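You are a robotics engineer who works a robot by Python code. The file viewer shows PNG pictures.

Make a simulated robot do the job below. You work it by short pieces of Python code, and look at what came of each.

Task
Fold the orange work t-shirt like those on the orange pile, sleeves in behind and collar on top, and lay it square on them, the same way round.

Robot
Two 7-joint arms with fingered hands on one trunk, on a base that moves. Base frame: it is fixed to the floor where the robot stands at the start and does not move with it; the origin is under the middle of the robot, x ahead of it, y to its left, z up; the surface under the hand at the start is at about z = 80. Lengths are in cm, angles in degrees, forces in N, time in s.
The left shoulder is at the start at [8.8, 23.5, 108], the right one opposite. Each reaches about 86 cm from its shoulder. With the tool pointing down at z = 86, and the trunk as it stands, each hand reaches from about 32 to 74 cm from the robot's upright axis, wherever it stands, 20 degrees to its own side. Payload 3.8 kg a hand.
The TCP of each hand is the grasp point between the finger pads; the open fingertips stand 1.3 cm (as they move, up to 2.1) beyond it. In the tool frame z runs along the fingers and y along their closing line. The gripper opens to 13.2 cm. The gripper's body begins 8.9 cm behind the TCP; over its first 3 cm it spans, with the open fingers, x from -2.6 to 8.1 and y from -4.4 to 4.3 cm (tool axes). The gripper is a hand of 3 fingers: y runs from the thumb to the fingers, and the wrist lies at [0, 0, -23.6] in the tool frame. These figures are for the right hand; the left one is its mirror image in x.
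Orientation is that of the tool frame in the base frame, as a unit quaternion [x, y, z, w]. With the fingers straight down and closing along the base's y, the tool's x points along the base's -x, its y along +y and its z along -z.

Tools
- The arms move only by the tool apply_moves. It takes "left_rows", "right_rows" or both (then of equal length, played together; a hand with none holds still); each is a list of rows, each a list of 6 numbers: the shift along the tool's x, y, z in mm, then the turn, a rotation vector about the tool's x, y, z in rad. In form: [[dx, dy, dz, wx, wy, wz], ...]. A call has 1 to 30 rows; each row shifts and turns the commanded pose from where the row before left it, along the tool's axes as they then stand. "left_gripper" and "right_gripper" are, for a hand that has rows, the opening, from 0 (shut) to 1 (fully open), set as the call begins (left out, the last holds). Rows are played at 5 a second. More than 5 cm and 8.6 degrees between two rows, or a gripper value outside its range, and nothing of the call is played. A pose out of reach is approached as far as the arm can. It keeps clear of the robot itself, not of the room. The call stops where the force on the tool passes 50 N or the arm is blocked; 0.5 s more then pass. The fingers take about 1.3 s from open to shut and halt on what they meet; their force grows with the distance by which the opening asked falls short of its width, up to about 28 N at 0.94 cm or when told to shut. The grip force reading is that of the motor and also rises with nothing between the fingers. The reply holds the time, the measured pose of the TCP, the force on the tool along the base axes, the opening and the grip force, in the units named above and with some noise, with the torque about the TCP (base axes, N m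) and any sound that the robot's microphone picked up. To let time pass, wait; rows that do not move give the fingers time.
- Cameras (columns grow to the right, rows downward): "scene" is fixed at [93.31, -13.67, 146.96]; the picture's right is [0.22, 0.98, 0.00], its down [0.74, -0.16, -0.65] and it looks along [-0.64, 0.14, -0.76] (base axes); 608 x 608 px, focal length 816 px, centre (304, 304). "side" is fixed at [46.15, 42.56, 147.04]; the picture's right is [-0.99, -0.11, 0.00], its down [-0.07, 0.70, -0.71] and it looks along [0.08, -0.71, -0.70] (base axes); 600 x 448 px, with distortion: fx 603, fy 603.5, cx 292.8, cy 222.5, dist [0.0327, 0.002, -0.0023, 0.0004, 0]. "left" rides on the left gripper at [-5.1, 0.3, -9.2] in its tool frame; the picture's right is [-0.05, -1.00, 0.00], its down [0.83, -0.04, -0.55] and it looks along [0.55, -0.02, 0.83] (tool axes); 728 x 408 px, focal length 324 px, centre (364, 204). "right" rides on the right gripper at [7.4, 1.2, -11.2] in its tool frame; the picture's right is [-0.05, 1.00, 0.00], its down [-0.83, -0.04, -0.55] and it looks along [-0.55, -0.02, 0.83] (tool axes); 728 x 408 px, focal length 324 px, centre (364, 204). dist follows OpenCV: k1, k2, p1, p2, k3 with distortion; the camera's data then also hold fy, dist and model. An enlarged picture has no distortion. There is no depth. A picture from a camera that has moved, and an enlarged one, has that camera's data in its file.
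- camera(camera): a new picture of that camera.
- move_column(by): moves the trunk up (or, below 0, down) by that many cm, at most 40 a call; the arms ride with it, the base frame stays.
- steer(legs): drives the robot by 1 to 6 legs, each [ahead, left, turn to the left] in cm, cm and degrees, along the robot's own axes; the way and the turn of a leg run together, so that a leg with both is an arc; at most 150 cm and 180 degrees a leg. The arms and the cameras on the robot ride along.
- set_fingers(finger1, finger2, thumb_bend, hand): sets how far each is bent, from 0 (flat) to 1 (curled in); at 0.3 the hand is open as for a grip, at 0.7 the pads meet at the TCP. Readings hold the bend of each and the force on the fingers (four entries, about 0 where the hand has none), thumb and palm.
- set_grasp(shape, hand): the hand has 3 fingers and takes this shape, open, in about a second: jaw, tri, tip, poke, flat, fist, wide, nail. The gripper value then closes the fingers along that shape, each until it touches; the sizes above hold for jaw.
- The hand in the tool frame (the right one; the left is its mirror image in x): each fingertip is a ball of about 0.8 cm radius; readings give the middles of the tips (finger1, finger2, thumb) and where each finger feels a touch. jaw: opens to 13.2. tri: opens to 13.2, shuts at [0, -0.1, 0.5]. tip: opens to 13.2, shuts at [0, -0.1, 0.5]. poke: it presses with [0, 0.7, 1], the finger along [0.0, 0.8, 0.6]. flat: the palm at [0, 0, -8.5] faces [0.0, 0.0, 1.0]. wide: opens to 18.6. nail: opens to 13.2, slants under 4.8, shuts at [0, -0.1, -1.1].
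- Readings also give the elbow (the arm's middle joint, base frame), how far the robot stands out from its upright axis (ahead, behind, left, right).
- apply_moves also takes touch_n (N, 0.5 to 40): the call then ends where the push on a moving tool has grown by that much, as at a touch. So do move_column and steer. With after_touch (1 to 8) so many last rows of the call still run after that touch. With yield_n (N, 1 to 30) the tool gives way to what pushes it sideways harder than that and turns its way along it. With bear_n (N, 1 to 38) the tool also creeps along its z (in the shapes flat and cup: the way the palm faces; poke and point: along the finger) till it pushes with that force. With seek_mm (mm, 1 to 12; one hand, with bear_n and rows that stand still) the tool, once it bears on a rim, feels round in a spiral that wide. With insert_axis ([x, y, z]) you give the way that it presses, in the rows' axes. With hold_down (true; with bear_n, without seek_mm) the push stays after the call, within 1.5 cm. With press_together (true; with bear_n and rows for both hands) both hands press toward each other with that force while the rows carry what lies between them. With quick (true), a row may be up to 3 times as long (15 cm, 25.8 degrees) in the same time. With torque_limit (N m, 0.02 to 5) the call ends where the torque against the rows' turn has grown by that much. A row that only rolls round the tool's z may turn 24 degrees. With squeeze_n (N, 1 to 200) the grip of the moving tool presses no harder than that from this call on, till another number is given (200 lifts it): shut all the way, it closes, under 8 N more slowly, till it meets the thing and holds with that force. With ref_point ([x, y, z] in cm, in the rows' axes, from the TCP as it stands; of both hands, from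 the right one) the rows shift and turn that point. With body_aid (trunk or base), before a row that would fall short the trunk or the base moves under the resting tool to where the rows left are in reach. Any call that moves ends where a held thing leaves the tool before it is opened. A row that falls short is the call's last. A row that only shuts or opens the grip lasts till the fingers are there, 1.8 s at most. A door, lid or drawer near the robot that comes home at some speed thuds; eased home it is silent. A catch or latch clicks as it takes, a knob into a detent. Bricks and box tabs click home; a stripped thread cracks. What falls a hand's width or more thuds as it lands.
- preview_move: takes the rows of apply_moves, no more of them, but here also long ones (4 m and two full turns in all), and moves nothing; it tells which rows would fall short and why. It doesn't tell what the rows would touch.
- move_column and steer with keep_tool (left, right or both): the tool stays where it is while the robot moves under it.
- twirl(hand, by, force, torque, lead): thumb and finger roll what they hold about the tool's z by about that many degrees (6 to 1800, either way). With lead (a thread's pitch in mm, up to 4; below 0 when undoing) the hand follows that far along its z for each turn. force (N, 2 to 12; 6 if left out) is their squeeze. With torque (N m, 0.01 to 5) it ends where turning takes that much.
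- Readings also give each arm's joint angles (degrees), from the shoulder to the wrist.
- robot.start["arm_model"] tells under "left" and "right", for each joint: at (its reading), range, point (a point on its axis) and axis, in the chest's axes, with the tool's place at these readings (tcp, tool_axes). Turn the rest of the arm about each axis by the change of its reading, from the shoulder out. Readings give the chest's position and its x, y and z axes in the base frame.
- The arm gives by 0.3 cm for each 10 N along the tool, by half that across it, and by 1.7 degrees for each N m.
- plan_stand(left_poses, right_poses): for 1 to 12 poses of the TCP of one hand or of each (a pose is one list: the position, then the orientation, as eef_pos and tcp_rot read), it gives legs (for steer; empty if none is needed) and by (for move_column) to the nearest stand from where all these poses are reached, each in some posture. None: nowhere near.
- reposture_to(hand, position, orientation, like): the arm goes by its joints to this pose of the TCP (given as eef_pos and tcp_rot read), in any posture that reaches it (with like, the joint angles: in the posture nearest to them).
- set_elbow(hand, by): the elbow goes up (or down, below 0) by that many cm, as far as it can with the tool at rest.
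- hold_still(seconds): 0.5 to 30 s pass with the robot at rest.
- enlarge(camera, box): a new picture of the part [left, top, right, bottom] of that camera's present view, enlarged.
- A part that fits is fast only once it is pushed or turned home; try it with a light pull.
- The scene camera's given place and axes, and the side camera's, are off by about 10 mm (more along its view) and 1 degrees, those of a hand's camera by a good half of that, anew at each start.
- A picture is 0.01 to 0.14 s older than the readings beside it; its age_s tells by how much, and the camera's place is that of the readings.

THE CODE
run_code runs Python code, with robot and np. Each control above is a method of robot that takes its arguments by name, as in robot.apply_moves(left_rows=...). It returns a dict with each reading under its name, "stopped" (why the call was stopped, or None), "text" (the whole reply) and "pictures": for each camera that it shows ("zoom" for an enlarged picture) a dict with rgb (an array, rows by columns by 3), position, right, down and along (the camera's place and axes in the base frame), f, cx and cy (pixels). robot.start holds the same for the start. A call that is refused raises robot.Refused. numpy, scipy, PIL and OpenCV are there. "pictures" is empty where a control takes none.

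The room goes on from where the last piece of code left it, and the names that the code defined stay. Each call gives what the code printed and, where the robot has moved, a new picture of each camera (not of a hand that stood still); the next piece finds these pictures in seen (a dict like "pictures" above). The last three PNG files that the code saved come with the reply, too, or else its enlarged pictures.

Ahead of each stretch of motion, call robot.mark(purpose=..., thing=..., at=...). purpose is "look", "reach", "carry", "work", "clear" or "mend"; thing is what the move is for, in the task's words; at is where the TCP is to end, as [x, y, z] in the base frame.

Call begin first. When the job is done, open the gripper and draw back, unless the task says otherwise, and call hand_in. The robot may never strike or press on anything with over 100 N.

Request:
begin()

```text
The code runs in /workdir/runs/start0.
time: 0.0
left_eef_pos: [47.39, 18.0, 99.72]
left_tcp_rot: [-0.002, 1.0, 0.001, -0.003]
left_force: [0.0, 0.0, 0.0]
left_wrist_torque: [0.0, 0.0, 0.0]
left_width: 13.18
left_gripper_force: 0.0
left_shape: jaw
left_bend: [0.3, 0.3, 0.3]
left_finger forces: [0.0, 0.1, 0.0, 0.0, 0.0, 0.1]
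left_fingertips: [[-1.22, 7.36, 0.5], [1.12, 7.39, 0.47], [0.02, -7.55, 0.44]]
left_joint angles: [110.3, 66.9, -52.2, 106.0, -76.2, 109.3, -21.9]
left_elbow: [34.41, 42.71, 112.99]
right_eef_pos: [45.28, -22.64, 99.72]
right_tcp_rot: [-0.001, 1.0, 0.003, 0.002]
right_force: [0.0, 0.0, 0.0]
right_wrist_torque: [0.0, 0.0, 0.0]
right_width: 13.18
right_gripper_force: 0.1
right_shape: jaw
right_bend: [0.3, 0.3, 0.3]
right_finger forces: [0.1, 0.0, 0.0, 0.1, 0.0, 0.1]
right_fingertips: [[1.25, 7.44, 0.49], [-1.19, 7.44, 0.59], [-0.01, -7.5, 0.36]]
right_joint angles: [99.6, 72.1, -38.8, 111.7, -76.7, 114.2, 156.1]
right_elbow: [31.8, -46.08, 110.4]
trunk travel left (down, up): [-37.5, 10.7]
robot x, y, heading: [0.14, -0.17, 0.1]
stands out: [56.0, 28.0, 50.0, 54.0]
chest position: [4.11, 0.01, 107.45]
chest axes: [[0.8929, 0.0, -0.4503], [0.0, 1.0, 0.0], [0.4503, 0.0, 0.8929]]
at 0 s; pictures: scene, right, left, side
```

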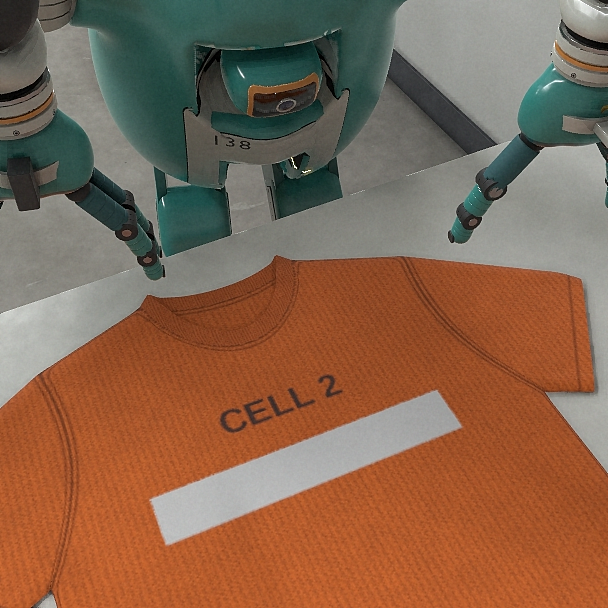

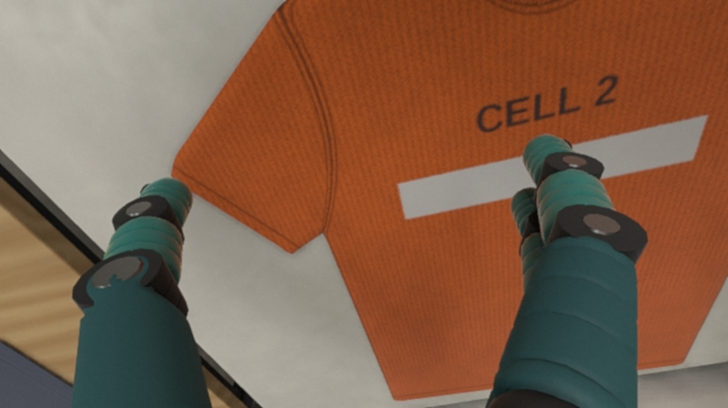

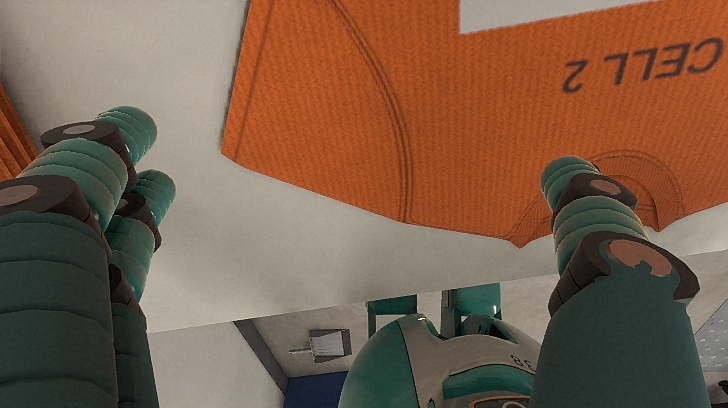

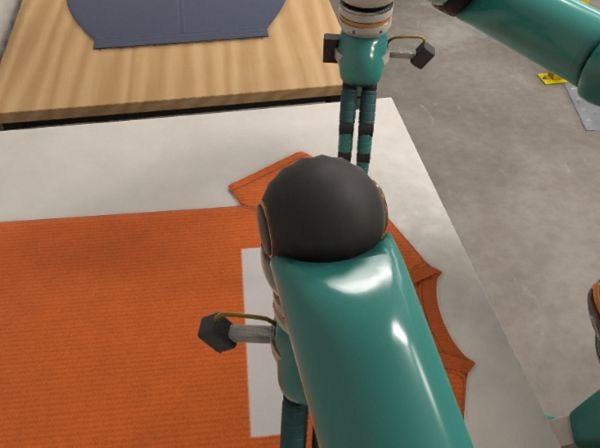

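```python
import json
st=robot.start
print(st.keys())
for k,v in st['pictures'].items():
    print(k,{a:(b if a!='rgb' else b.shape) for a,b in v.items()})
print(st['arm_model'])
print([m for m in dir(robot) if not m.startswith('_')])
```

```text
dict_keys(['stopped', 'text', 'time', 'left_eef_pos', 'left_tcp_rot', 'left_force', 'left_wrist_torque', 'left_width', 'left_gripper_force', 'left_shape', 'left_bend', 'left_finger forces', 'left_fingertips', 'left_joint angles', 'left_elbow', 'right_eef_pos', 'right_tcp_rot', 'right_force', 'right_wrist_torque', 'right_width', 'right_gripper_force', 'right_shape', 'right_bend', 'right_finger forces', 'right_fingertips', 'right_joint angles', 'right_elbow', 'trunk travel left (down, up)', 'robot x, y, heading', 'stands out', 'chest position', 'chest axes', 'pictures', 'arm_model'])
scene {'position': array([ 93.31, -13.67, 146.96]), 'right': array([0.2181, 0.9759, 0.    ]), 'down': array([ 0.7375, -0.1649, -0.6549]), 'along': array([-0.6391,  0.1429, -0.7557]), 'f': 815.6, 'cx': 304.0, 'cy': 304.0, 'age_s': 0.02, 'rgb': (608, 608, 3)}
right {'position': array([ 37.93, -21.52, 110.95]), 'right': array([0.0494, 0.9988, 0.0096]), 'down': array([ 0.8308, -0.0465,  0.5547]), 'along': array([ 0.5544, -0.0194, -0.8321]), 'f': 323.8, 'cx': 364.0, 'cy': 204.0, 'age_s': 0.027, 'rgb': (408, 728, 3)}
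left {'position': array([ 52.64,  18.29, 108.82]), 'right': array([ 0.0488, -0.9988, -0.0055]), 'down': array([-0.828 , -0.0435,  0.559 ]), 'along': array([-0.5587, -0.0227, -0.8292]), 'f': 323.8, 'cx': 364.0, 'cy': 204.0, 'age_s': 0.031, 'rgb': (408, 728, 3)}
side {'position': array([ 46.15,  42.56, 147.04]), 'right': array([-0.9944, -0.106 ,  0.    ]), 'down': array([-0.0746,  0.6997, -0.7106]), 'along': array([ 0.0753, -0.7066, -0.7036]), 'f': 603.0, 'cx': 292.8, 'cy': 222.5, 'fy': 603.5, 'dist': array([ 0.0327,  0.002 , -0.0023,  0.0004,  0.    ]), 'model': 'radial', 'age_s': 0.017, 'rgb': (448, 600, 3)}
{'left': {'at': [110.3, 66.89, -52.2, 106.02, -76.22, 109.34, -21.87], 'range': [[-66.0, 170.0], [-23.0, 147.0], [-147.0, 147.0], [2.0, 144.0], [-164.0, 164.0], [-115.0, 115.0], [-172.0, 172.0]], 'point': [[2.0, 17.39, 0.0], [3.91, 23.48, 2.62], [9.78, 29.88, 6.88], [24.51, 42.7, 18.57], [28.16, 35.67, 24.63], [31.63, 17.97, 33.8], [34.07, 17.97, 28.87]], 'axis': [[0.0, -0.9553, -0.2955], [-0.3469, -0.2772, 0.896], [-0.6066, -0.6624, -0.4397], [0.7126, -0.2076, -0.6702], [-0.1715, 0.8747, -0.4534], [0.8304, 0.376, 0.4111], [-0.4434, -0.0009, 0.8963]], 'slides': [False, False, False, False, False, False, False], 'tcp': [42.11, 17.99, 12.62], 'tool_axes': [[-0.8963, -0.0038, -0.4434], [-0.0038, 1.0, -0.0009], [0.4434, 0.0009, -0.8963]]}, 'right': {'at': [99.56, 72.12, -38.8, 111.73, -76.69, 114.19, 156.14], 'range': [[-66.0, 170.0], [-23.0, 147.0], [-147.0, 147.0], [2.0, 144.0], [-164.0, 164.0], [-115.0, 115.0], [-172.0, 172.0]], 'point': [[2.0, -17.39, 0.0], [4.01, -23.59, 2.27], [9.49, -30.88, 5.49], [23.39, -46.13, 15.11], [26.69, -39.61, 21.9], [29.52, -22.76, 32.73], [32.01, -22.73, 27.83]], 'axis': [[0.0, -0.9553, 0.2955], [0.1661, -0.2914, -0.9421], [0.5666, -0.7537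, 0.333], [-0.7331, -0.2765, 0.6214], [0.1398, 0.8329, 0.5354], [-0.8165, 0.4028, -0.4135], [0.4537, 0.0048, -0.8911]], 'slides': [False, False, False, False, False, False, False], 'tcp': [40.24, -22.64, 11.67], 'tool_axes': [[-0.8911, -0.0019, -0.4537], [-0.0038, 1.0, 0.0035], [0.4537, 0.0048, -0.8911]]}}
['Refused', 'start']
at 0 s; pictures: none, as the robot has not moved
```

```python
import cv2
from PIL import Image
from scipy.spatial.transform import Rotation as R
def proj(p,P):
    P=np.asarray(P,float); d=P-p['position']
    x=d@p['right']; y=d@p['down']; z=d@p['along']
    z=np.where(z>1e-3,z,np.nan)
    a=x/z;b=y/z
    if 'dist' in p and p['dist'] is not None:
        k1,k2,p1,p2,k3=p['dist']; r2=a*a+b*b; s=1+k1*r2+k2*r2**2+k3*r2**3
        a,b=a*s+2*p1*a*b+p2*(r2+2*a*a), b*s+p1*(r2+2*b*b)+2*p2*a*b
    return np.stack([p['cx']+p['f']*a,p['cy']+p.get('fy',p['f'])*b],-1)
def ray(p,u,v):
    a=(u-p['cx'])/p['f'];b=(v-p['cy'])/p.get('fy',p['f'])
    if 'dist' in p and p['dist'] is not None:
        q=cv2.undistortPoints(np.array([[[a,b]]],float),np.eye(3),np.array(p['dist'],float))[0,0];a,b=q
    return p['along']+a*p['right']+b*p['down']
def back(p,u,v,z=80.):
    d=ray(p,u,v); t=(z-p['position'][2])/d[2]; return p['position']+t*d
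def top(p,xr=(10,125),yr=(-70,90),s=6,z=80.,grid=10):
    # image: up = +x, left = +y
    H=int((xr[1]-xr[0])*s);W=int((yr[1]-yr[0])*s)
    X=xr[1]-(np.arange(H)+.5)/s; Y=yr[1]-(np.arange(W)+.5)/s
    P=np.stack([np.repeat(X[:,None],W,1),np.repeat(Y[None],H,0),np.full((H,W),z)],-1)
    uv=np.nan_to_num(proj(p,P),nan=-1e4).clip(-1e4,1e4).astype(np.float32)
    im=cv2.remap(p['rgb'],uv[...,0]-.5,uv[...,1]-.5,cv2.INTER_LINEAR)
    if grid:
        ov=im.copy()
        for x in range(int(np.ceil(xr[0]/grid)*grid),int(xr[1])+1,grid):
            r=int((xr[1]-x)*s);cv2.line(ov,(0,r),(W,r),(0,255,255),1);cv2.putText(im,str(x),(2,r-2),0,.4,(255,255,0),1);cv2.putText(ov,str(x),(2,r-2),0,.4,(255,255,0),1)
        for y in range(int(np.ceil(yr[0]/grid)*grid),int(yr[1])+1,grid):
            c=int((yr[1]-y)*s);cv2.line(ov,(c,0),(c,H),(0,255,255),1);cv2.putText(im,str(y),(c+2,12),0,.4,(255,255,0),1);cv2.putText(ov,str(y),(c+2,12),0,.4,(255,255,0),1)
        im=cv2.addWeighted(im,.7,ov,.3,0)
    return im
def save(im,n): Image.fromarray(im).save(n)
P0=st['pictures']
save(np.vstack([top(P0['scene'],s=5),top(P0['side'],s=5)]),'a.png')
save(np.vstack([top(P0['left'],s=5),top(P0['right'],s=5)]),'b.png')
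```

```text
at 0 s; pictures: a.png, b.png
```

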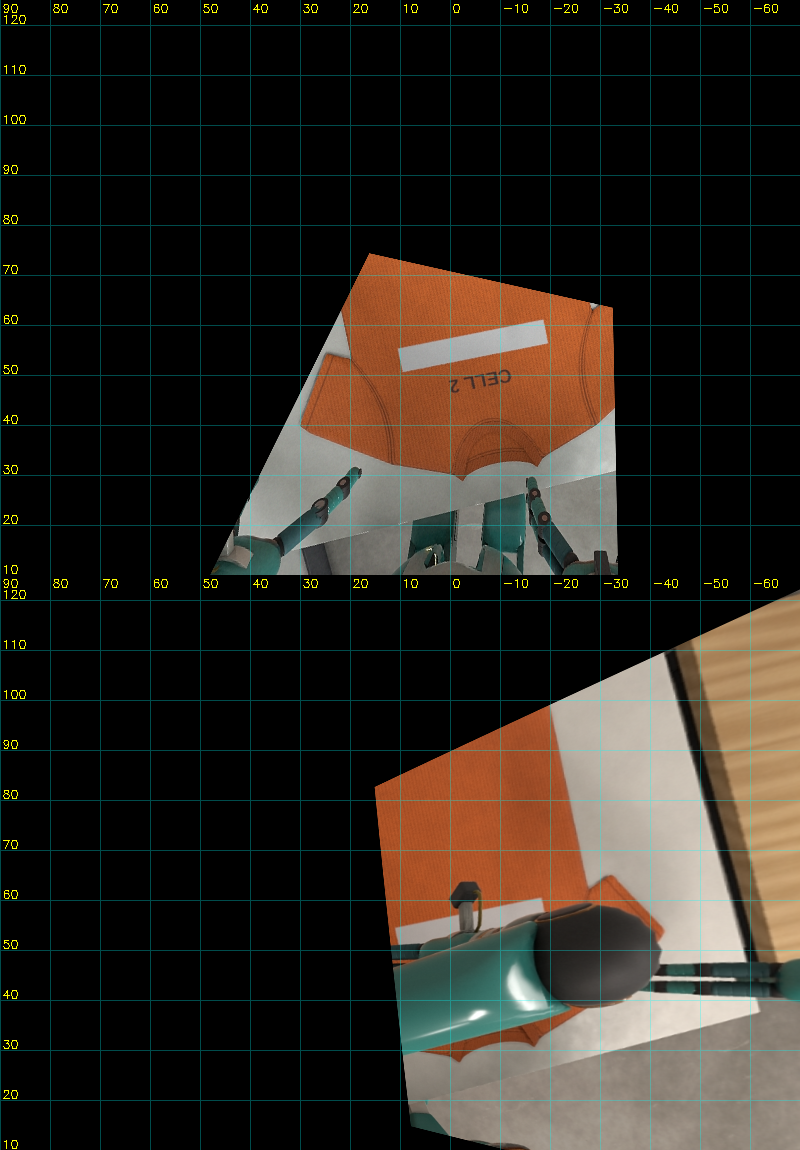

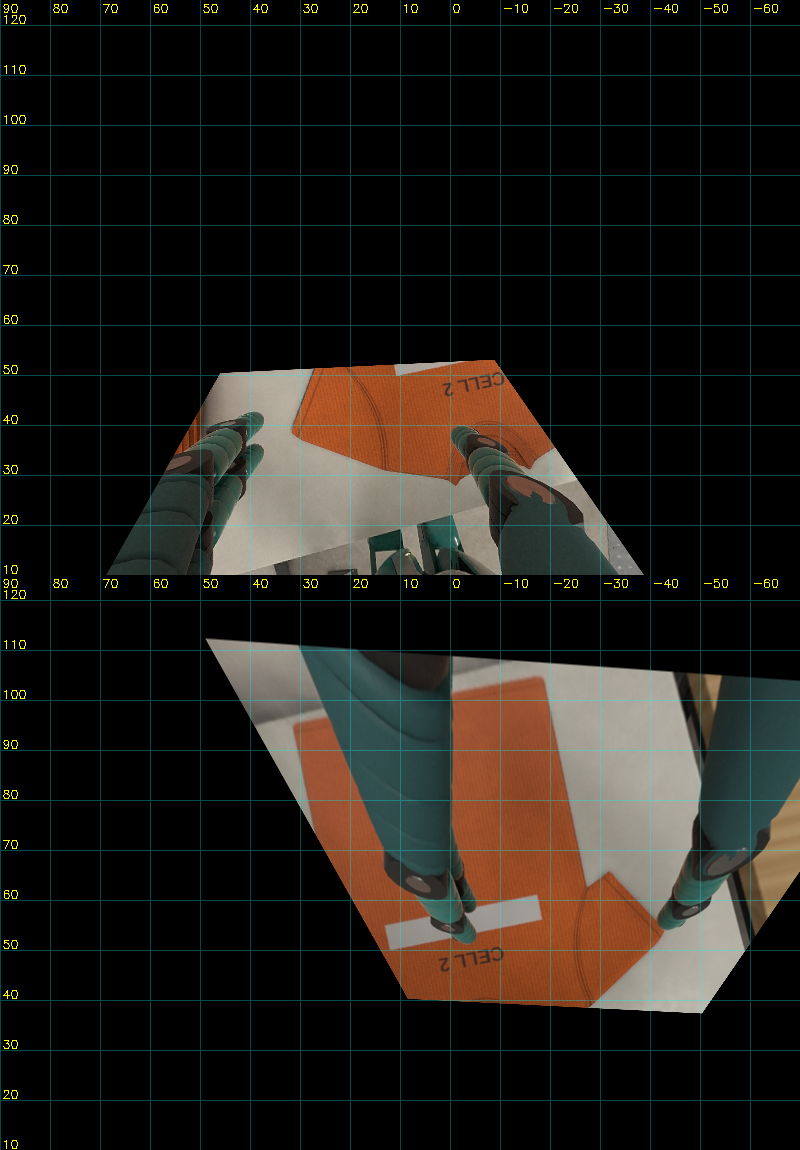

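```python
S={'r':st}
def upd(r):
    if r is not None and 'left_eef_pos' in r: S['r']=r
    return r
def pose(h):
    r=S['r']; return np.array(r[h+'_eef_pos'],float),R.from_quat(r[h+'_tcp_rot'])
DOWN=R.from_quat([0,1,0,0])
def ori(yaw,tilt=0,tdir=0):
    # yaw about base z from the start orientation; tilt: fingers lean towards heading tdir (deg)
    a=np.radians(tdir); ax=np.array([np.sin(a),-np.cos(a),0])
    return R.from_rotvec(ax*np.radians(tilt))*R.from_euler('z',yaw,degrees=True)*DOWN
def torows(p0,r0,poses):
    rows=[]
    for p,r in poses:
        rows.append([float(v) for v in list(r0.inv().apply(np.asarray(p)-p0)*10)+list((r0.inv()*r).as_rotvec())]); p0,r0=np.asarray(p,float),r
    return rows
def seg(a,b,n,ease=False):
    (p0,r0),(p1,r1)=a,b; p0=np.asarray(p0,float);p1=np.asarray(p1,float); rv=(r0.inv()*r1).as_rotvec(); out=[]
    for i in range(1,n+1):
        t=i/n
        if ease: t=0.5*t+0.5*(3*t*t-2*t**3)
        out.append((p0+(p1-p0)*t,r0*R.from_rotvec(rv*t)))
    return out
def nrows(a,b,ds=3.8,da=6.5):
    return int(max(1,np.ceil(np.linalg.norm(np.asarray(b[0])-a[0])/ds),np.ceil(np.degrees((a[1].inv()*b[1]).magnitude())/da)))
def show(r,extra=()):
    for k in ['time','stopped']+[h+'_'+q for h in('left','right') for q in('eef_pos','force','width','gripper_force','joint angles')]+list(extra):
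        if k in r: print(k,r[k])
a=pose('left'); b=(np.array([50,33,113.]),ori(-70))
rows=torows(*a,seg(a,b,nrows(a,b),True))
print(len(rows)); print(robot.preview_move(left_rows=rows)['text'])
```

```text
11
every row is in reach
left fingertips at the last pose, as now bent (base frame): [[57.4, 34.4, 112.5], [56.6, 36.7, 112.5], [43.0, 30.4, 112.6]]
at 0 s; pictures: scene, side
```

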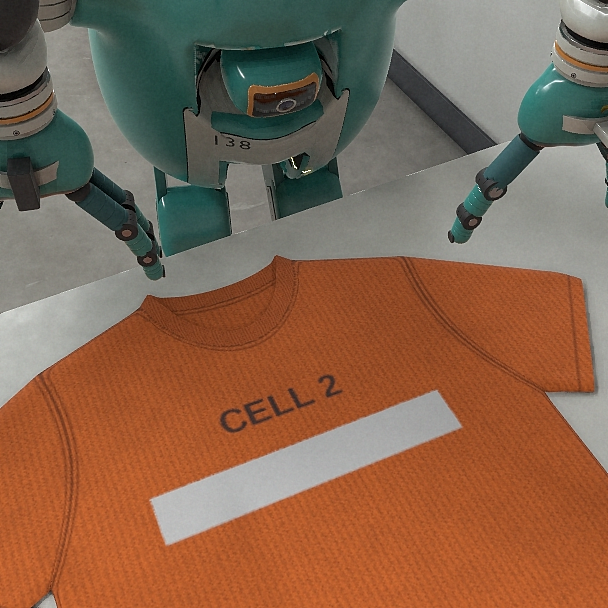

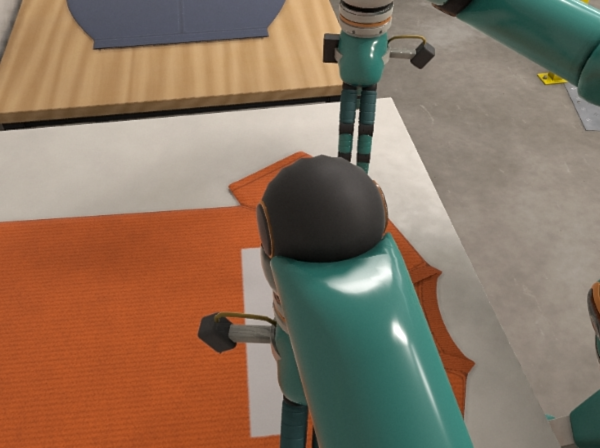

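```python
a=pose('left'); b=(np.array([50,33,108.]),ori(-70))
robot.mark(purpose='look',thing='orange pile',at=[50,33,108])
r=upd(robot.apply_moves(left_rows=torows(*a,seg(a,b,nrows(a,b),True))))
show(r)
PL1=r['pictures']['left']
save(top(PL1,xr=(-10,110),yr=(10,140),s=6),'a.png')
```

```text
time 2.7
stopped None
left_eef_pos [49.93, 33.01, 107.98]
left_force [0.0, -0.3, -0.6]
left_width 13.18
left_gripper_force 0.0
left_joint angles [128.4, 84.4, -70.9, 89.3, -70.5, 112.0, -121.8]
right_eef_pos [45.27, -22.64, 99.68]
right_force [-0.1, -0.2, -0.4]
right_width 13.18
right_gripper_force 0.1
right_joint angles [99.7, 72.1, -38.8, 111.7, -76.6, 114.3, 156.2]
Traceback (most recent call last):
  File "code4", line 6, in <module>
    PL1=r['pictures']['left']
        ~~~~~~~~~~~~~^^^^^^^^
KeyError: 'left'
at 3 s; pictures: scene, left, side
```

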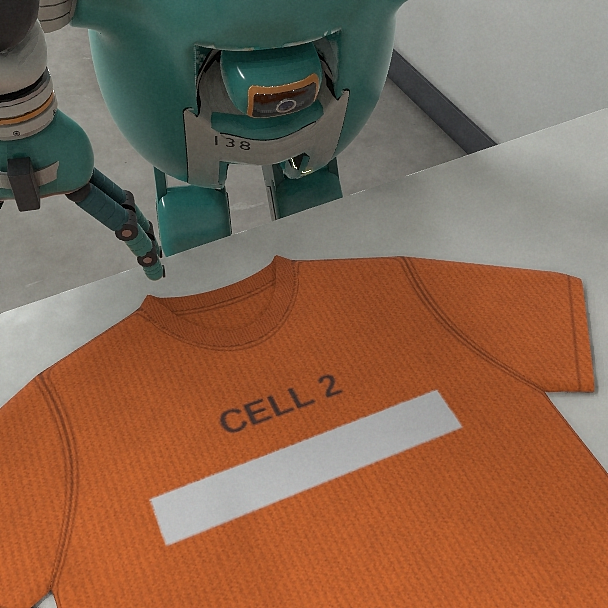

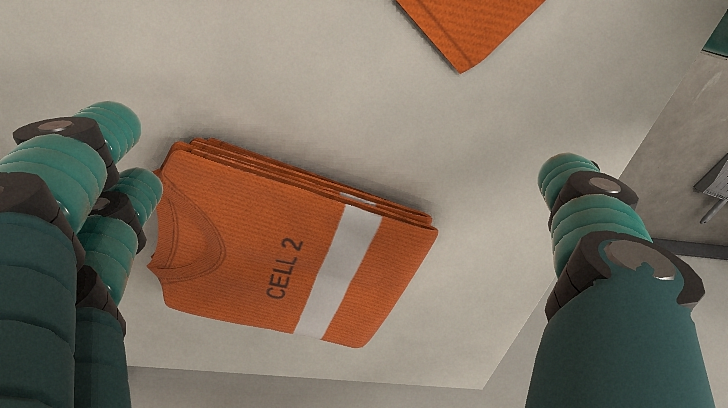

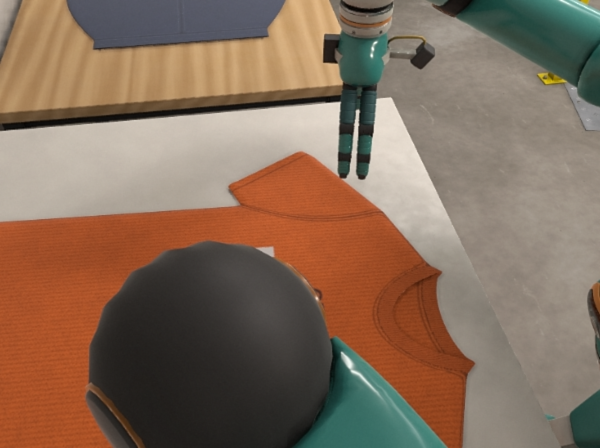

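```python
PL1=seen['left']; PS1=seen['scene']; PD1=seen['side']
z=robot.enlarge(camera='left',box=[130,110,460,370]); Z1=z['pictures']['zoom']
save(Z1['rgb'],'z1.png')
z=robot.enlarge(camera='left',box=[320,165,450,255]); Z2=z['pictures']['zoom']
save(Z2['rgb'],'z2.png')
save(np.hstack([top(PL1,xr=(-10,100),yr=(20,120),s=6),top(PL1,xr=(-10,100),yr=(20,120),s=6,z=83)]),'a.png')
print(Z1['rgb'].shape,{k:v for k,v in Z1.items() if k!='rgb'})
```

```text
(408, 728, 3) {'position': array([ 51.78,  28.37, 116.81]), 'right': array([-0.9246, -0.3811,  0.0026]), 'down': array([-0.3152,  0.7684,  0.557 ]), 'along': array([-0.2142,  0.5142, -0.8305]), 'f': 508.2, 'cx': 472.3, 'cy': 147.5, 'age_s': 0.043}
at 3 s; pictures: z1.png, z2.png, a.png
```

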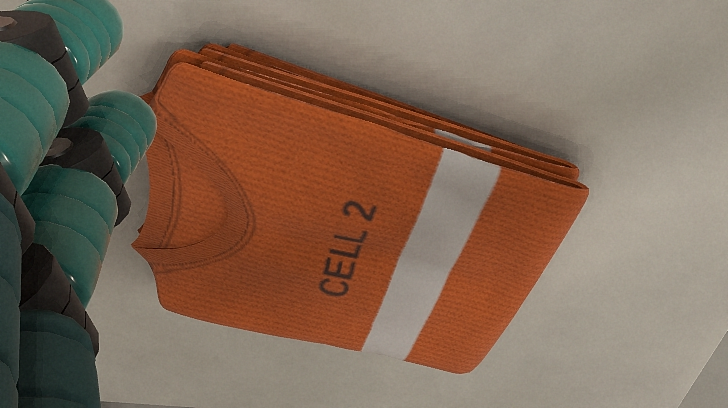

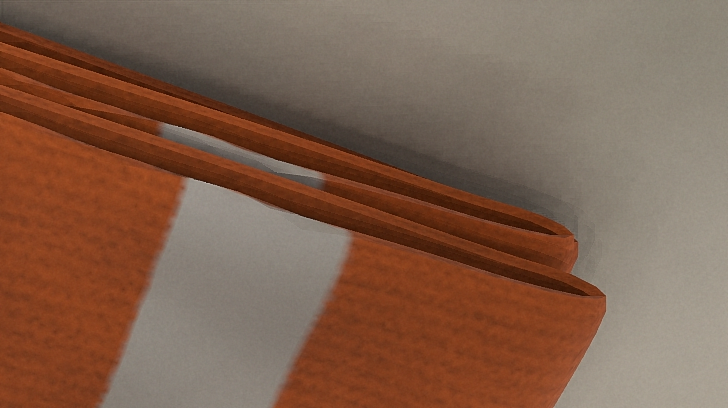

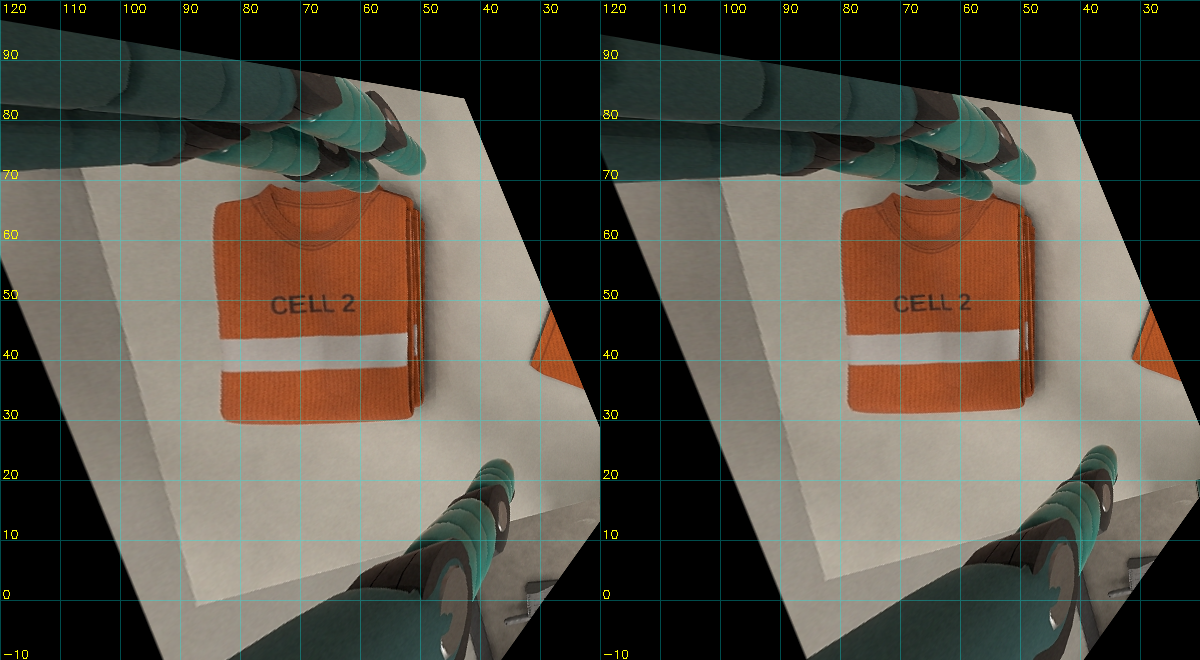

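```python
import time
def pl(p,r): return [float(v) for v in list(p)+list(r.as_quat())]
for x in [68,72,76,80,84,90,96]:
    r=robot.plan_stand(left_poses=[pl([x,20,81.3],ori(0))])
    print(x,{k:v for k,v in r.items() if k not in('pictures',)})
for t in [15,30,45]:
    r=robot.plan_stand(left_poses=[pl([95,20,81.3],ori(0,t,0))])
    print(t,r['text'])
for u,v in [(390,75),(470,145),(400,55),(495,145)]:
    print(back(PS1,u,v,0))
for u,v in [(652,238),(728,245),(650,250),(728,258)]:
    print(back(PL1,u,v,0))
z=robot.enlarge(camera='scene',box=[80,0,420,300]); save(z['pictures']['zoom']['rgb'],'z1.png')
z=robot.enlarge(camera='side',box=[450,250,600,448]); save(z['pictures']['zoom']['rgb'],'z2.png')
save(cv2.resize(P0['left']['rgb'][260:,180:620],None,fx=2.5,fy=2.5,interpolation=cv2.INTER_CUBIC),'z3.png')
```

```text
68 {'stopped': None, 'text': 'legs: [[7.5, 0.0, 0.0], [0.0, 0.0, -15.0]]\nby: 0.0', 'legs': [[7.5, 0.0, 0.0], [0.0, 0.0, -15.0]], 'by': 0.0}
72 {'stopped': None, 'text': 'legs: [[7.5, 0.0, 0.0], [0.0, 0.0, -15.0]]\nby: 0.0', 'legs': [[7.5, 0.0, 0.0], [0.0, 0.0, -15.0]], 'by': 0.0}
76 {'stopped': None, 'text': 'legs: [[7.5, 0.0, 0.0], [0.0, 0.0, -30.0]]\nby: 0.0', 'legs': [[7.5, 0.0, 0.0], [0.0, 0.0, -30.0]], 'by': 0.0}
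80 {'stopped': None, 'text': 'legs: [[7.5, 0.0, 0.0], [0.0, 0.0, -60.0]]\nby: 0.0', 'legs': [[7.5, 0.0, 0.0], [0.0, 0.0, -60.0]], 'by': 0.0}
84 {'stopped': None, 'text': 'legs: [[7.5, 0.0, 0.0], [0.0, 0.0, -60.0]]\nby: 0.0', 'legs': [[7.5, 0.0, 0.0], [0.0, 0.0, -60.0]], 'by': 0.0}
90 {'stopped': None, 'text': 'legs: None\nby: None', 'legs': None, 'by': None}
96 {'stopped': None, 'text': 'legs: None\nby: None', 'legs': None, 'by': None}
15 legs: None
by: None
30 legs: [[7.5, 0.0, 0.0], [0.0, 0.0, -60.0]]
by: 0.0
45 legs: [[7.5, 0.0, 0.0], [0.0, 0.0, -60.0]]
by: 0.0
[-118.24882315   61.40140949    0.        ]
[-79.49698569  73.7703241    0.        ]
[-128.43711676   67.80396331    0.        ]
[-77.93261944  80.77016374   0.        ]
[-1.10553613e+02  6.72084271e+01  1.42108547e-14]
[-147.80260028   56.61890925    0.        ]
[-1.15954599e+02  7.30855929e+01 -1.42108547e-14]
[-1.55889557e+02  6.23836751e+01  1.42108547e-14]
at 3 s; pictures: scene, side, z1.png, z2.png, z3.png
```

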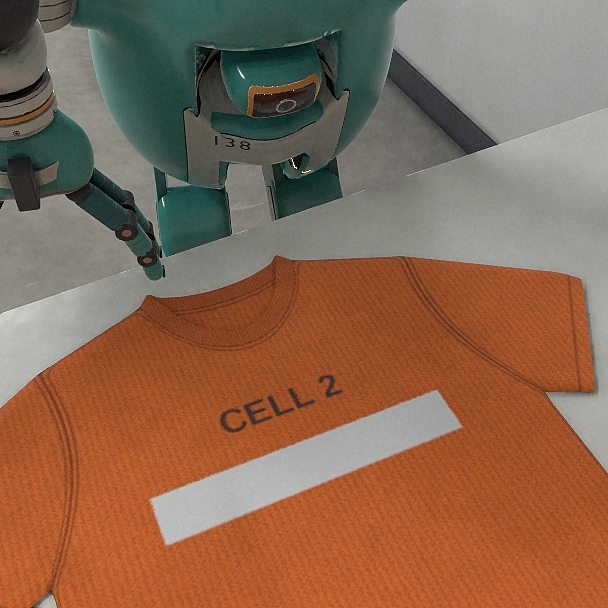

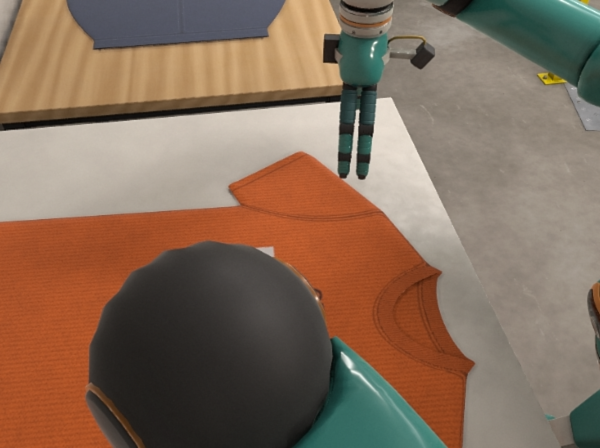

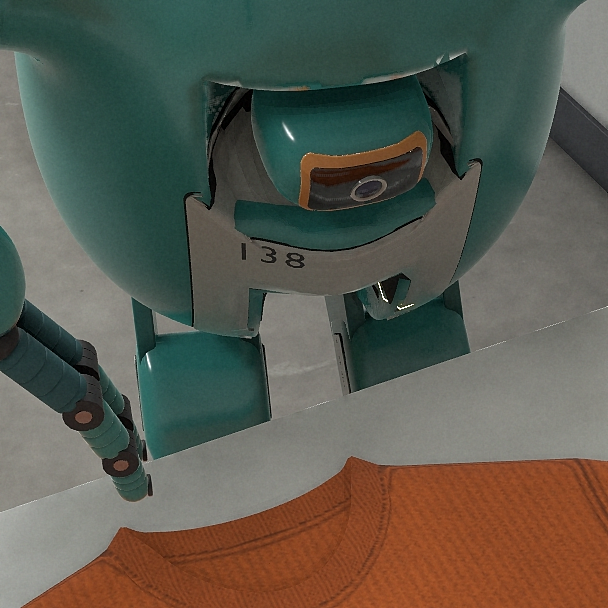

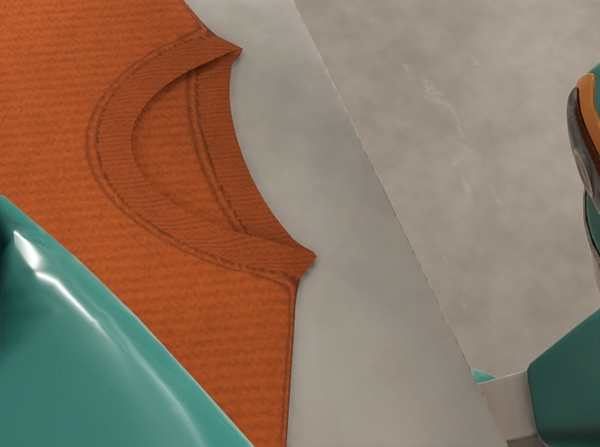

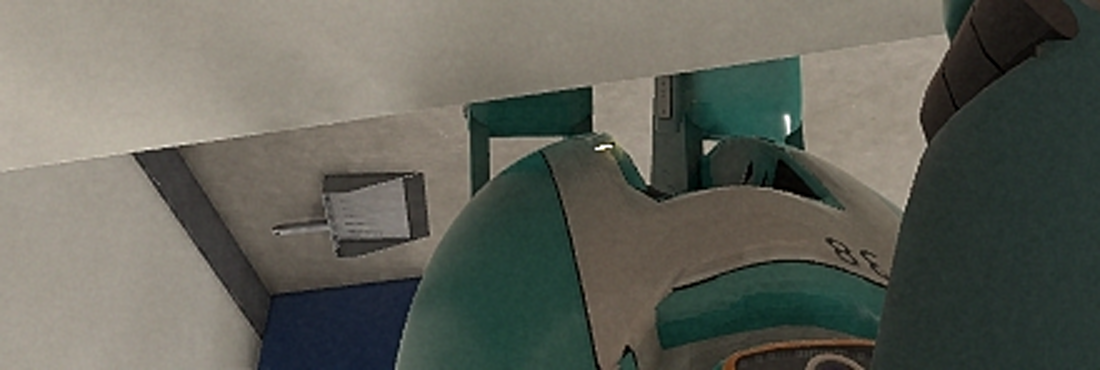

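```python
def big(p,box,k,name):
    l,t,r_,b=box; im=cv2.resize(p['rgb'][t:b,l:r_],None,fx=k,fy=k,interpolation=cv2.INTER_CUBIC); save(im,name)
PR0=P0['right']
z=robot.enlarge(camera='right',box=[364,204,728,408]); ZR=z['pictures']['zoom']; save(ZR['rgb'],'z1.png')
print({k:v for k,v in ZR.items() if k!='rgb'})
save(top(PS1,xr=(20,80),yr=(-40,40),s=14,grid=5),'a.png')
save(np.hstack([top(PR0,xr=(30,112),yr=(-50,40),s=8,grid=5),top(PD1,xr=(30,112),yr=(-50,40),s=8,grid=5)]),'b.png')
```

```text
{'position': array([ 37.92, -21.52, 110.92]), 'right': array([0.0492, 0.9988, 0.0095]), 'down': array([ 0.831 , -0.0463,  0.5544]), 'along': array([ 0.5541, -0.0193, -0.8323]), 'f': 647.7, 'cx': 0.0, 'cy': 0.0, 'age_s': 0.039}
at 3 s; pictures: z1.png, a.png, b.png
```

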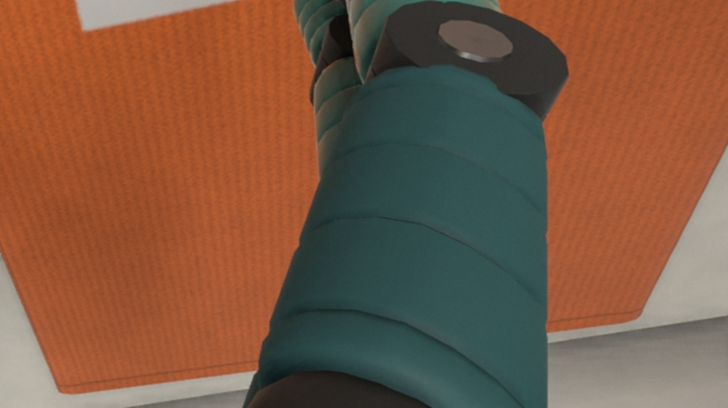

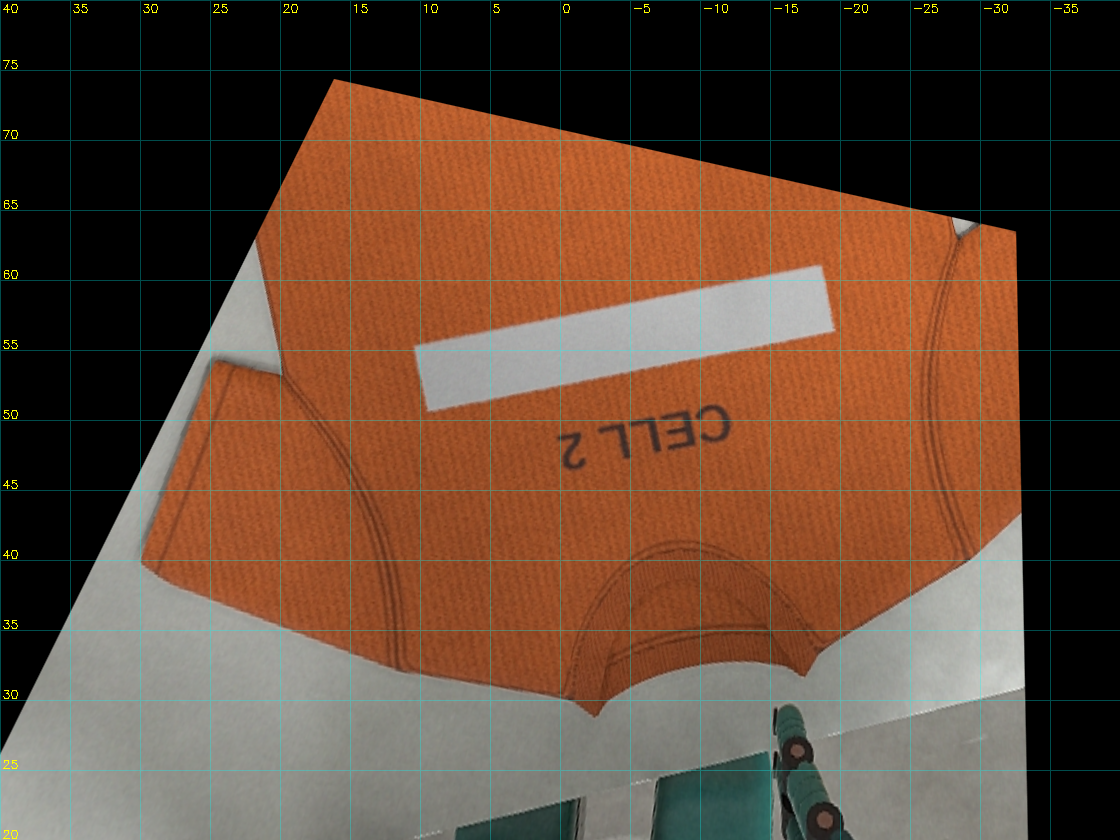

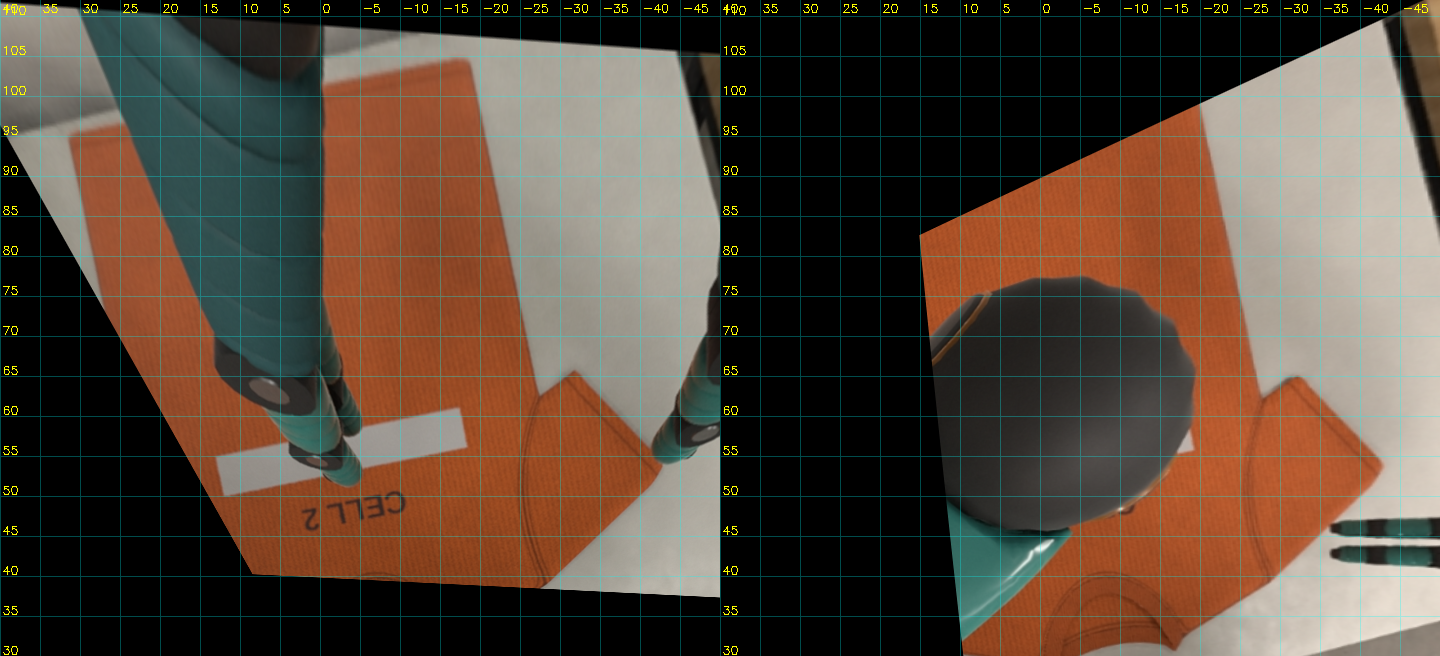

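```python
z=robot.enlarge(camera='scene',box=[130,240,310,360]); save(z['pictures']['zoom']['rgb'],'z1.png')
z=robot.enlarge(camera='scene',box=[490,255,608,410]); save(z['pictures']['zoom']['rgb'],'z2.png')
z=robot.enlarge(camera='side',box=[215,140,325,222]); A=z['pictures']['zoom']['rgb']
z=robot.enlarge(camera='left',box=[135,215,245,320]); B=z['pictures']['zoom']['rgb']
z=robot.enlarge(camera='left',box=[385,0,555,95]); C=z['pictures']['zoom']['rgb']
W=max(i.shape[1] for i in(A,B,C))
save(np.vstack([np.pad(i,((0,0),(0,W-i.shape[1]),(0,0))) for i in(A,B,C)]),'z3.png')
```

```text
at 3 s; pictures: z1.png, z2.png, z3.png
```

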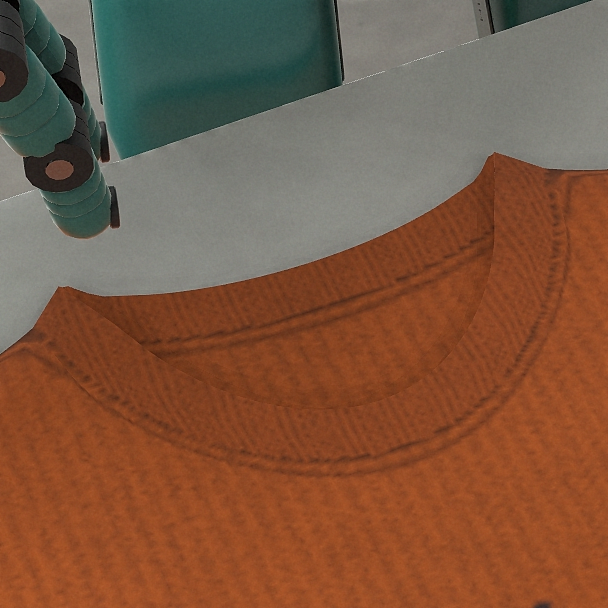

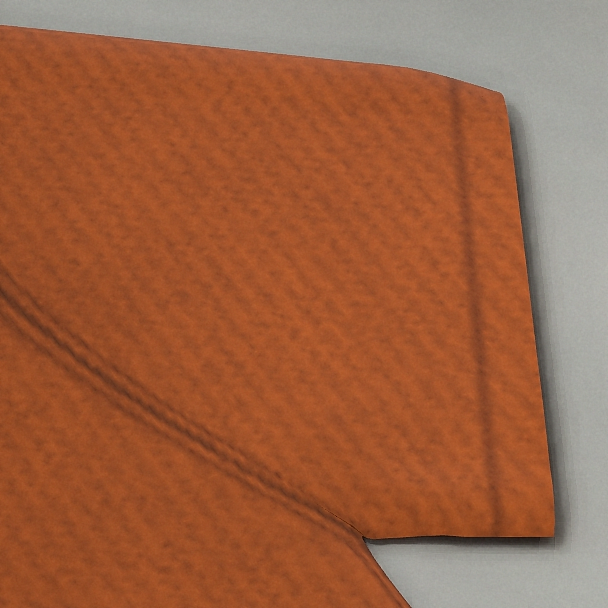

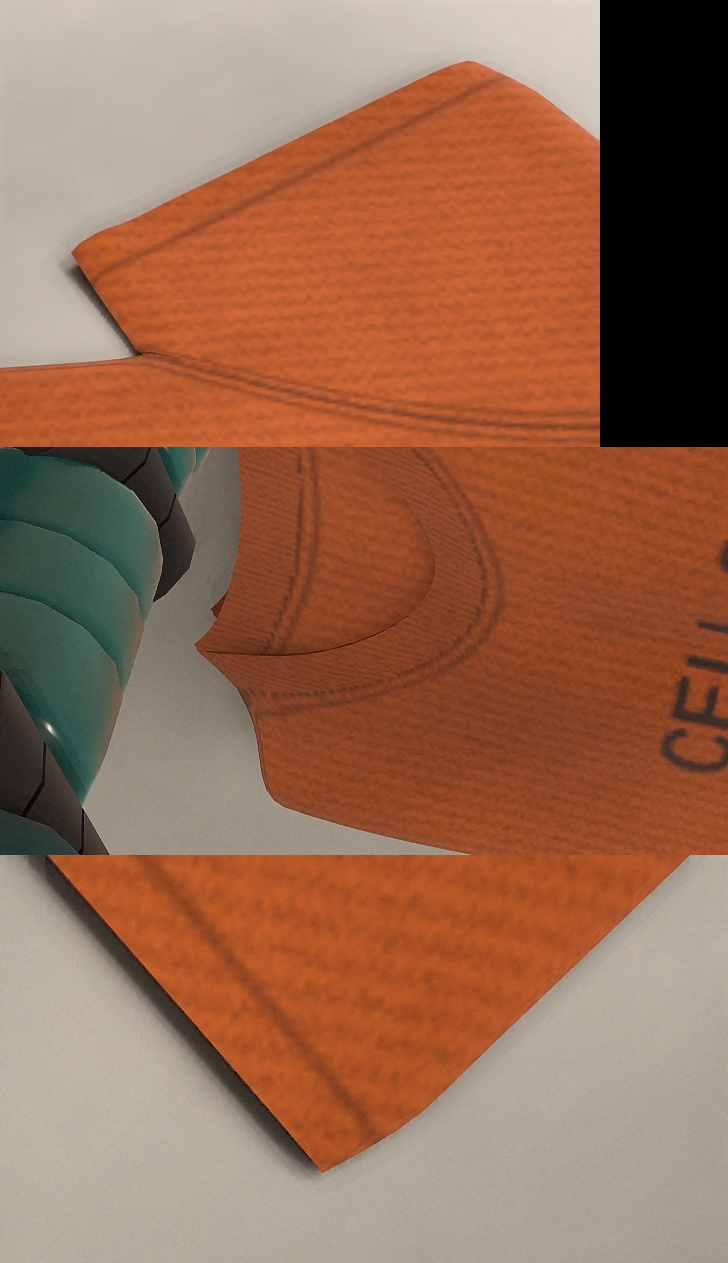

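```python
from scipy.optimize import least_squares
def refine(p,uv,w=4):
    g=cv2.cvtColor(p['rgb'],cv2.COLOR_RGB2HSV)[...,1].astype(np.float32)
    c=np.array([[uv]],np.float32)-.5
    cv2.cornerSubPix(g,c,(w,w),(-1,-1),(3,30,.01)); c=c[0,0]+.5
    return c if np.linalg.norm(c-uv)<2.5 else np.array(uv,float)
views={'scene':PS1,'side':PD1,'side0':P0['side'],'right':PR0,'left':P0['left'],'left1':PL1}
obs={'scene':dict(sRn=(150,500),sRf=(166,545),sLn=(438,390),sLf=(462,427),cR=(148,295),cL=(277,256),tL=(582,278),bL=(594,391),aL=(545,392),aR=(53,593)),
'right':dict(sRn=(397,184),sRf=(405,219),sLn=(708,115),sLf=(695,160),aR=(324,234),bR=(292,253),hR=(394,400),hL=(684,362)),
'left':dict(sLn=(460,34),tL=(221,153),cL=(520,248),cR=(658,231)),
'left1':dict(tL=(460,73)),
'side':dict(tR=(301,152),bR=(228,187),aR=(241,205),cR=(441,272),cL=(474,365),sRn=(273,247)),
'side0':dict(sRf=(241,249),sLf=(251,438))}
obs={v:{k:refine(views[v],uv) for k,uv in o.items()} for v,o in obs.items()}
for v,o in obs.items(): print(v,{k:(np.round(uv,1).tolist(),np.round(back(views[v],*uv,80.5)[:2],1).tolist()) for k,uv in o.items()})
camof={'scene':'scene','side':'side','side0':'side','right':'right','left':'left','left1':'left'}
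cams=['scene','side','right','left']
def corr(p,c):
    q=dict(p); M=np.stack([p['right'],p['down'],p['along']],1)
    q['position']=p['position']+M@c[:3]; M2=M@R.from_rotvec(np.radians(c[3:])).as_matrix()
    q['right'],q['down'],q['along']=M2.T; return q
names=sorted({k for o in obs.values() for k in o})
x0=[0]*24+[80.5]
for n in names:
    v=[v for v in obs if n in obs[v]][0]; x0+=list(back(views[v],*obs[v][n],80.5)[:2])
def res(x):
    out=[]
    for i,c in enumerate(cams):
        s=1. if i<2 else .6
        out+=list(x[6*i:6*i+3]/(np.array([.6,.6,1.])*s))+list(x[6*i+3:6*i+6]/(.6*s))
    out.append((x[24]-80.5)/1.)
    for v,o in obs.items():
        i=cams.index(camof[v]); q=corr(views[v],x[6*i:6*i+6])
        for n,uv in o.items():
            j=25+2*names.index(n); out+=list((proj(q,[x[j],x[j+1],x[24]+(.4 if n[0] in 'tb' else 0)])-uv)/1.2)
    return np.array(out)
sol=least_squares(res,np.array(x0,float)); x=sol.x
CC={c:x[6*i:6*i+6] for i,c in enumerate(cams)}; LM={n:x[25+2*i:27+2*i] for i,n in enumerate(names)}
print('z',x[24],'cost',sol.cost); print({c:np.round(v,2).tolist() for c,v in CC.items()}); print({n:np.round(v,1).tolist() for n,v in LM.items()})
```

```text
scene {'sRn': ([149.60000610351562, 499.29998779296875], [56.6, -19.6]), 'sRf': ([166.10000610351562, 545.5999755859375], [61.3, -18.6]), 'sLn': ([436.8999938964844, 389.79998779296875], [50.9, 9.3]), 'sLf': ([462.3999938964844, 427.5], [55.6, 10.2]), 'cR': ([148.3000030517578, 294.5], [32.1, -17.4]), 'cL': ([275.6000061035156, 255.10000610351562], [29.2, -2.6]), 'tL': ([581.0999755859375, 279.1000061035156], [40.2, 29.6]), 'bL': ([593.9000244140625, 392.1000061035156], [54.6, 24.3]), 'aL': ([545.2000122070312, 392.20001220703125], [53.5, 19.6]), 'aR': ([53.0, 593.0], [63.4, -28.2])}
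right {'sRn': ([397.3999938964844, 183.89999389648438], [55.8, -18.5]), 'sRf': ([405.3999938964844, 219.39999389648438], [60.6, -17.5]), 'sLn': ([708.0, 115.0], [49.8, 11.4]), 'sLf': ([692.7000122070312, 160.3000030517578], [54.6, 12.4]), 'aR': ([322.70001220703125, 232.60000610351562], [62.1, -27.4]), 'bR': ([291.8999938964844, 253.8000030517578], [65.2, -31.6]), 'hR': ([394.29998779296875, 400.1000061035156], [103.2, -18.7]), 'hL': ([682.7999877929688, 362.79998779296875], [93.8, 30.5])}
left {'sLn': ([459.29998779296875, 34.0], [49.9, 10.9]), 'tL': ([221.0, 153.1999969482422], [38.7, 31.5]), 'cL': ([519.9000244140625, 248.89999389648438], [28.2, -0.8]), 'cR': ([657.5999755859375, 232.8000030517578], [31.4, -15.4])}
left1 {'tL': ([460.20001220703125, 74.0999984741211], [39.3, 31.6])}
side {'tR': ([301.1000061035156, 151.39999389648438], [53.7, -42.3]), 'bR': ([228.39999389648438, 186.0], [64.9, -31.7]), 'aR': ([240.60000610351562, 205.0], [62.1, -27.4]), 'cR': ([442.1000061035156, 272.20001220703125], [30.7, -16.4]), 'cL': ([475.20001220703125, 363.1000061035156], [27.6, -1.5]), 'sRn': ([273.20001220703125, 246.5], [55.7, -18.8])}
side0 {'sRf': ([241.3000030517578, 249.10000610351562], [60.4, -17.8]), 'sLf': ([250.60000610351562, 437.20001220703125], [54.4, 11.2])}
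z 80.39434154692235 cost 8.928534143341746
{'scene': [0.03, -0.14, -0.28, 0.57, 0.57, -0.24], 'side': [-0.16, 0.16, -0.57, 0.06, -0.1, 0.04], 'right': [-0.02, 0.06, 0.78, -0.14, -0.16, -0.32], 'left': [0.06, 0.01, -0.45, -0.05, 0.12, 0.4]}
{'aL': [52.5, 21.1], 'aR': [62.6, -27.4], 'bL': [53.8, 25.7], 'bR': [65.1, -31.5], 'cL': [27.8, -1.4], 'cR': [30.9, -16.4], 'hL': [93.0, 29.3], 'hR': [102.9, -18.7], 'sLf': [54.7, 11.5], 'sLn': [50.0, 10.6], 'sRf': [60.7, -17.7], 'sRn': [55.9, -18.7], 'tL': [39.1, 31.3], 'tR': [54.0, -41.9]}
at 3 s; pictures: none, as the robot has not moved
```

```python
def C(p,name): return corr(p,CC[name])
th=np.radians(11.6); U=np.array([np.cos(th),np.sin(th)]); V=np.array([-np.sin(th),np.cos(th)])
O=(LM['cL']+LM['cR'])/2
for n,v in LM.items(): print(n,round((v-O)@U,1),round((v-O)@V,1))
def topf(p,o,hd,ur,vr,s=12,z=80.4,grid=5):
    a=np.radians(hd); Rm=np.array([[np.cos(a),np.sin(a),0],[-np.sin(a),np.cos(a),0],[0,0,1]])
    q=dict(p); q['position']=Rm@(p['position']-np.array([o[0],o[1],0]))
    for k in('right','down','along'): q[k]=Rm@p[k]
    return top(q,ur,vr,s,z,grid)
A=topf(C(PS1,'scene'),O,11.6,(-5,40),(-25,25),s=14)
B=top(C(PL1,'left'),(27,72),(40,90),s=14,z=83.5,grid=5)
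save(np.hstack([A,B]),'a.png')
TH=14.2; TA=np.array([np.cos(np.radians(TH)),np.sin(np.radians(TH))]); TB=np.array([-TA[1],TA[0]])
def ab(p): return np.round([p[:2]@TA,p[:2]@TB],1)
def xy(a,b,z=None):
    q=a*TA+b*TB; return q if z is None else np.array([q[0],q[1],z])
for nm,p,c,uv in [('edge',PS1,'scene',(0,314)),('edge',PS1,'scene',(607,111)),('cornerR',PD1,'side',(392,98)),('edge',PD1,'side',(560,447)),('right end',PD1,'side',(0,131)),('cornerL',PL1,'left',(483,389)),('left end',PL1,'left',(130,366)),('far',ZR,'right',(727,314)),('far',ZR,'right',(550,342))]:
    q=back(C(p,c),*uv,80); print(nm,np.round(q,1),ab(q))
print(ab(back(C(PS1,'scene'),390,75,0)),ab(back(C(PS1,'scene'),470,145,0)))
```

```text
aL 28.7 24.7
aR 28.8 -24.8
bL 30.9 28.9
bR 30.5 -29.3
cL -0.0 7.6
cR 0.0 -7.6
hL 70.0 24.6
hR 70.1 -24.5
sLf 28.9 14.9
sLn 24.1 14.9
sRf 28.9 -15.0
sRn 24.1 -15.0
tL 17.6 37.4
tR 17.5 -37.3
edge [ 30.  -32.3  80. ] [ 21.1 -38.7]
edge [ 9.4 49.7 80. ] [21.3 45.8]
cornerR [ 37.7 -61.9  80. ] [ 21.4 -69.2]
edge [19.3  8.5 80. ] [20.8  3.5]
right end [110.3 -42.9  80. ] [ 96.4 -68.6]
cornerL [-1.8 87.8 80. ] [19.8 85.6]
left end [ 71.8 106.4  80. ] [95.7 85.5]
far [93.4 37.2 80. ] [99.7 13.2]
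far [97.1 24.1 80. ] [100.   -0.4]
[-103.3   93.6] [-61.8  95.9]
at 3 s; pictures: a.png
```

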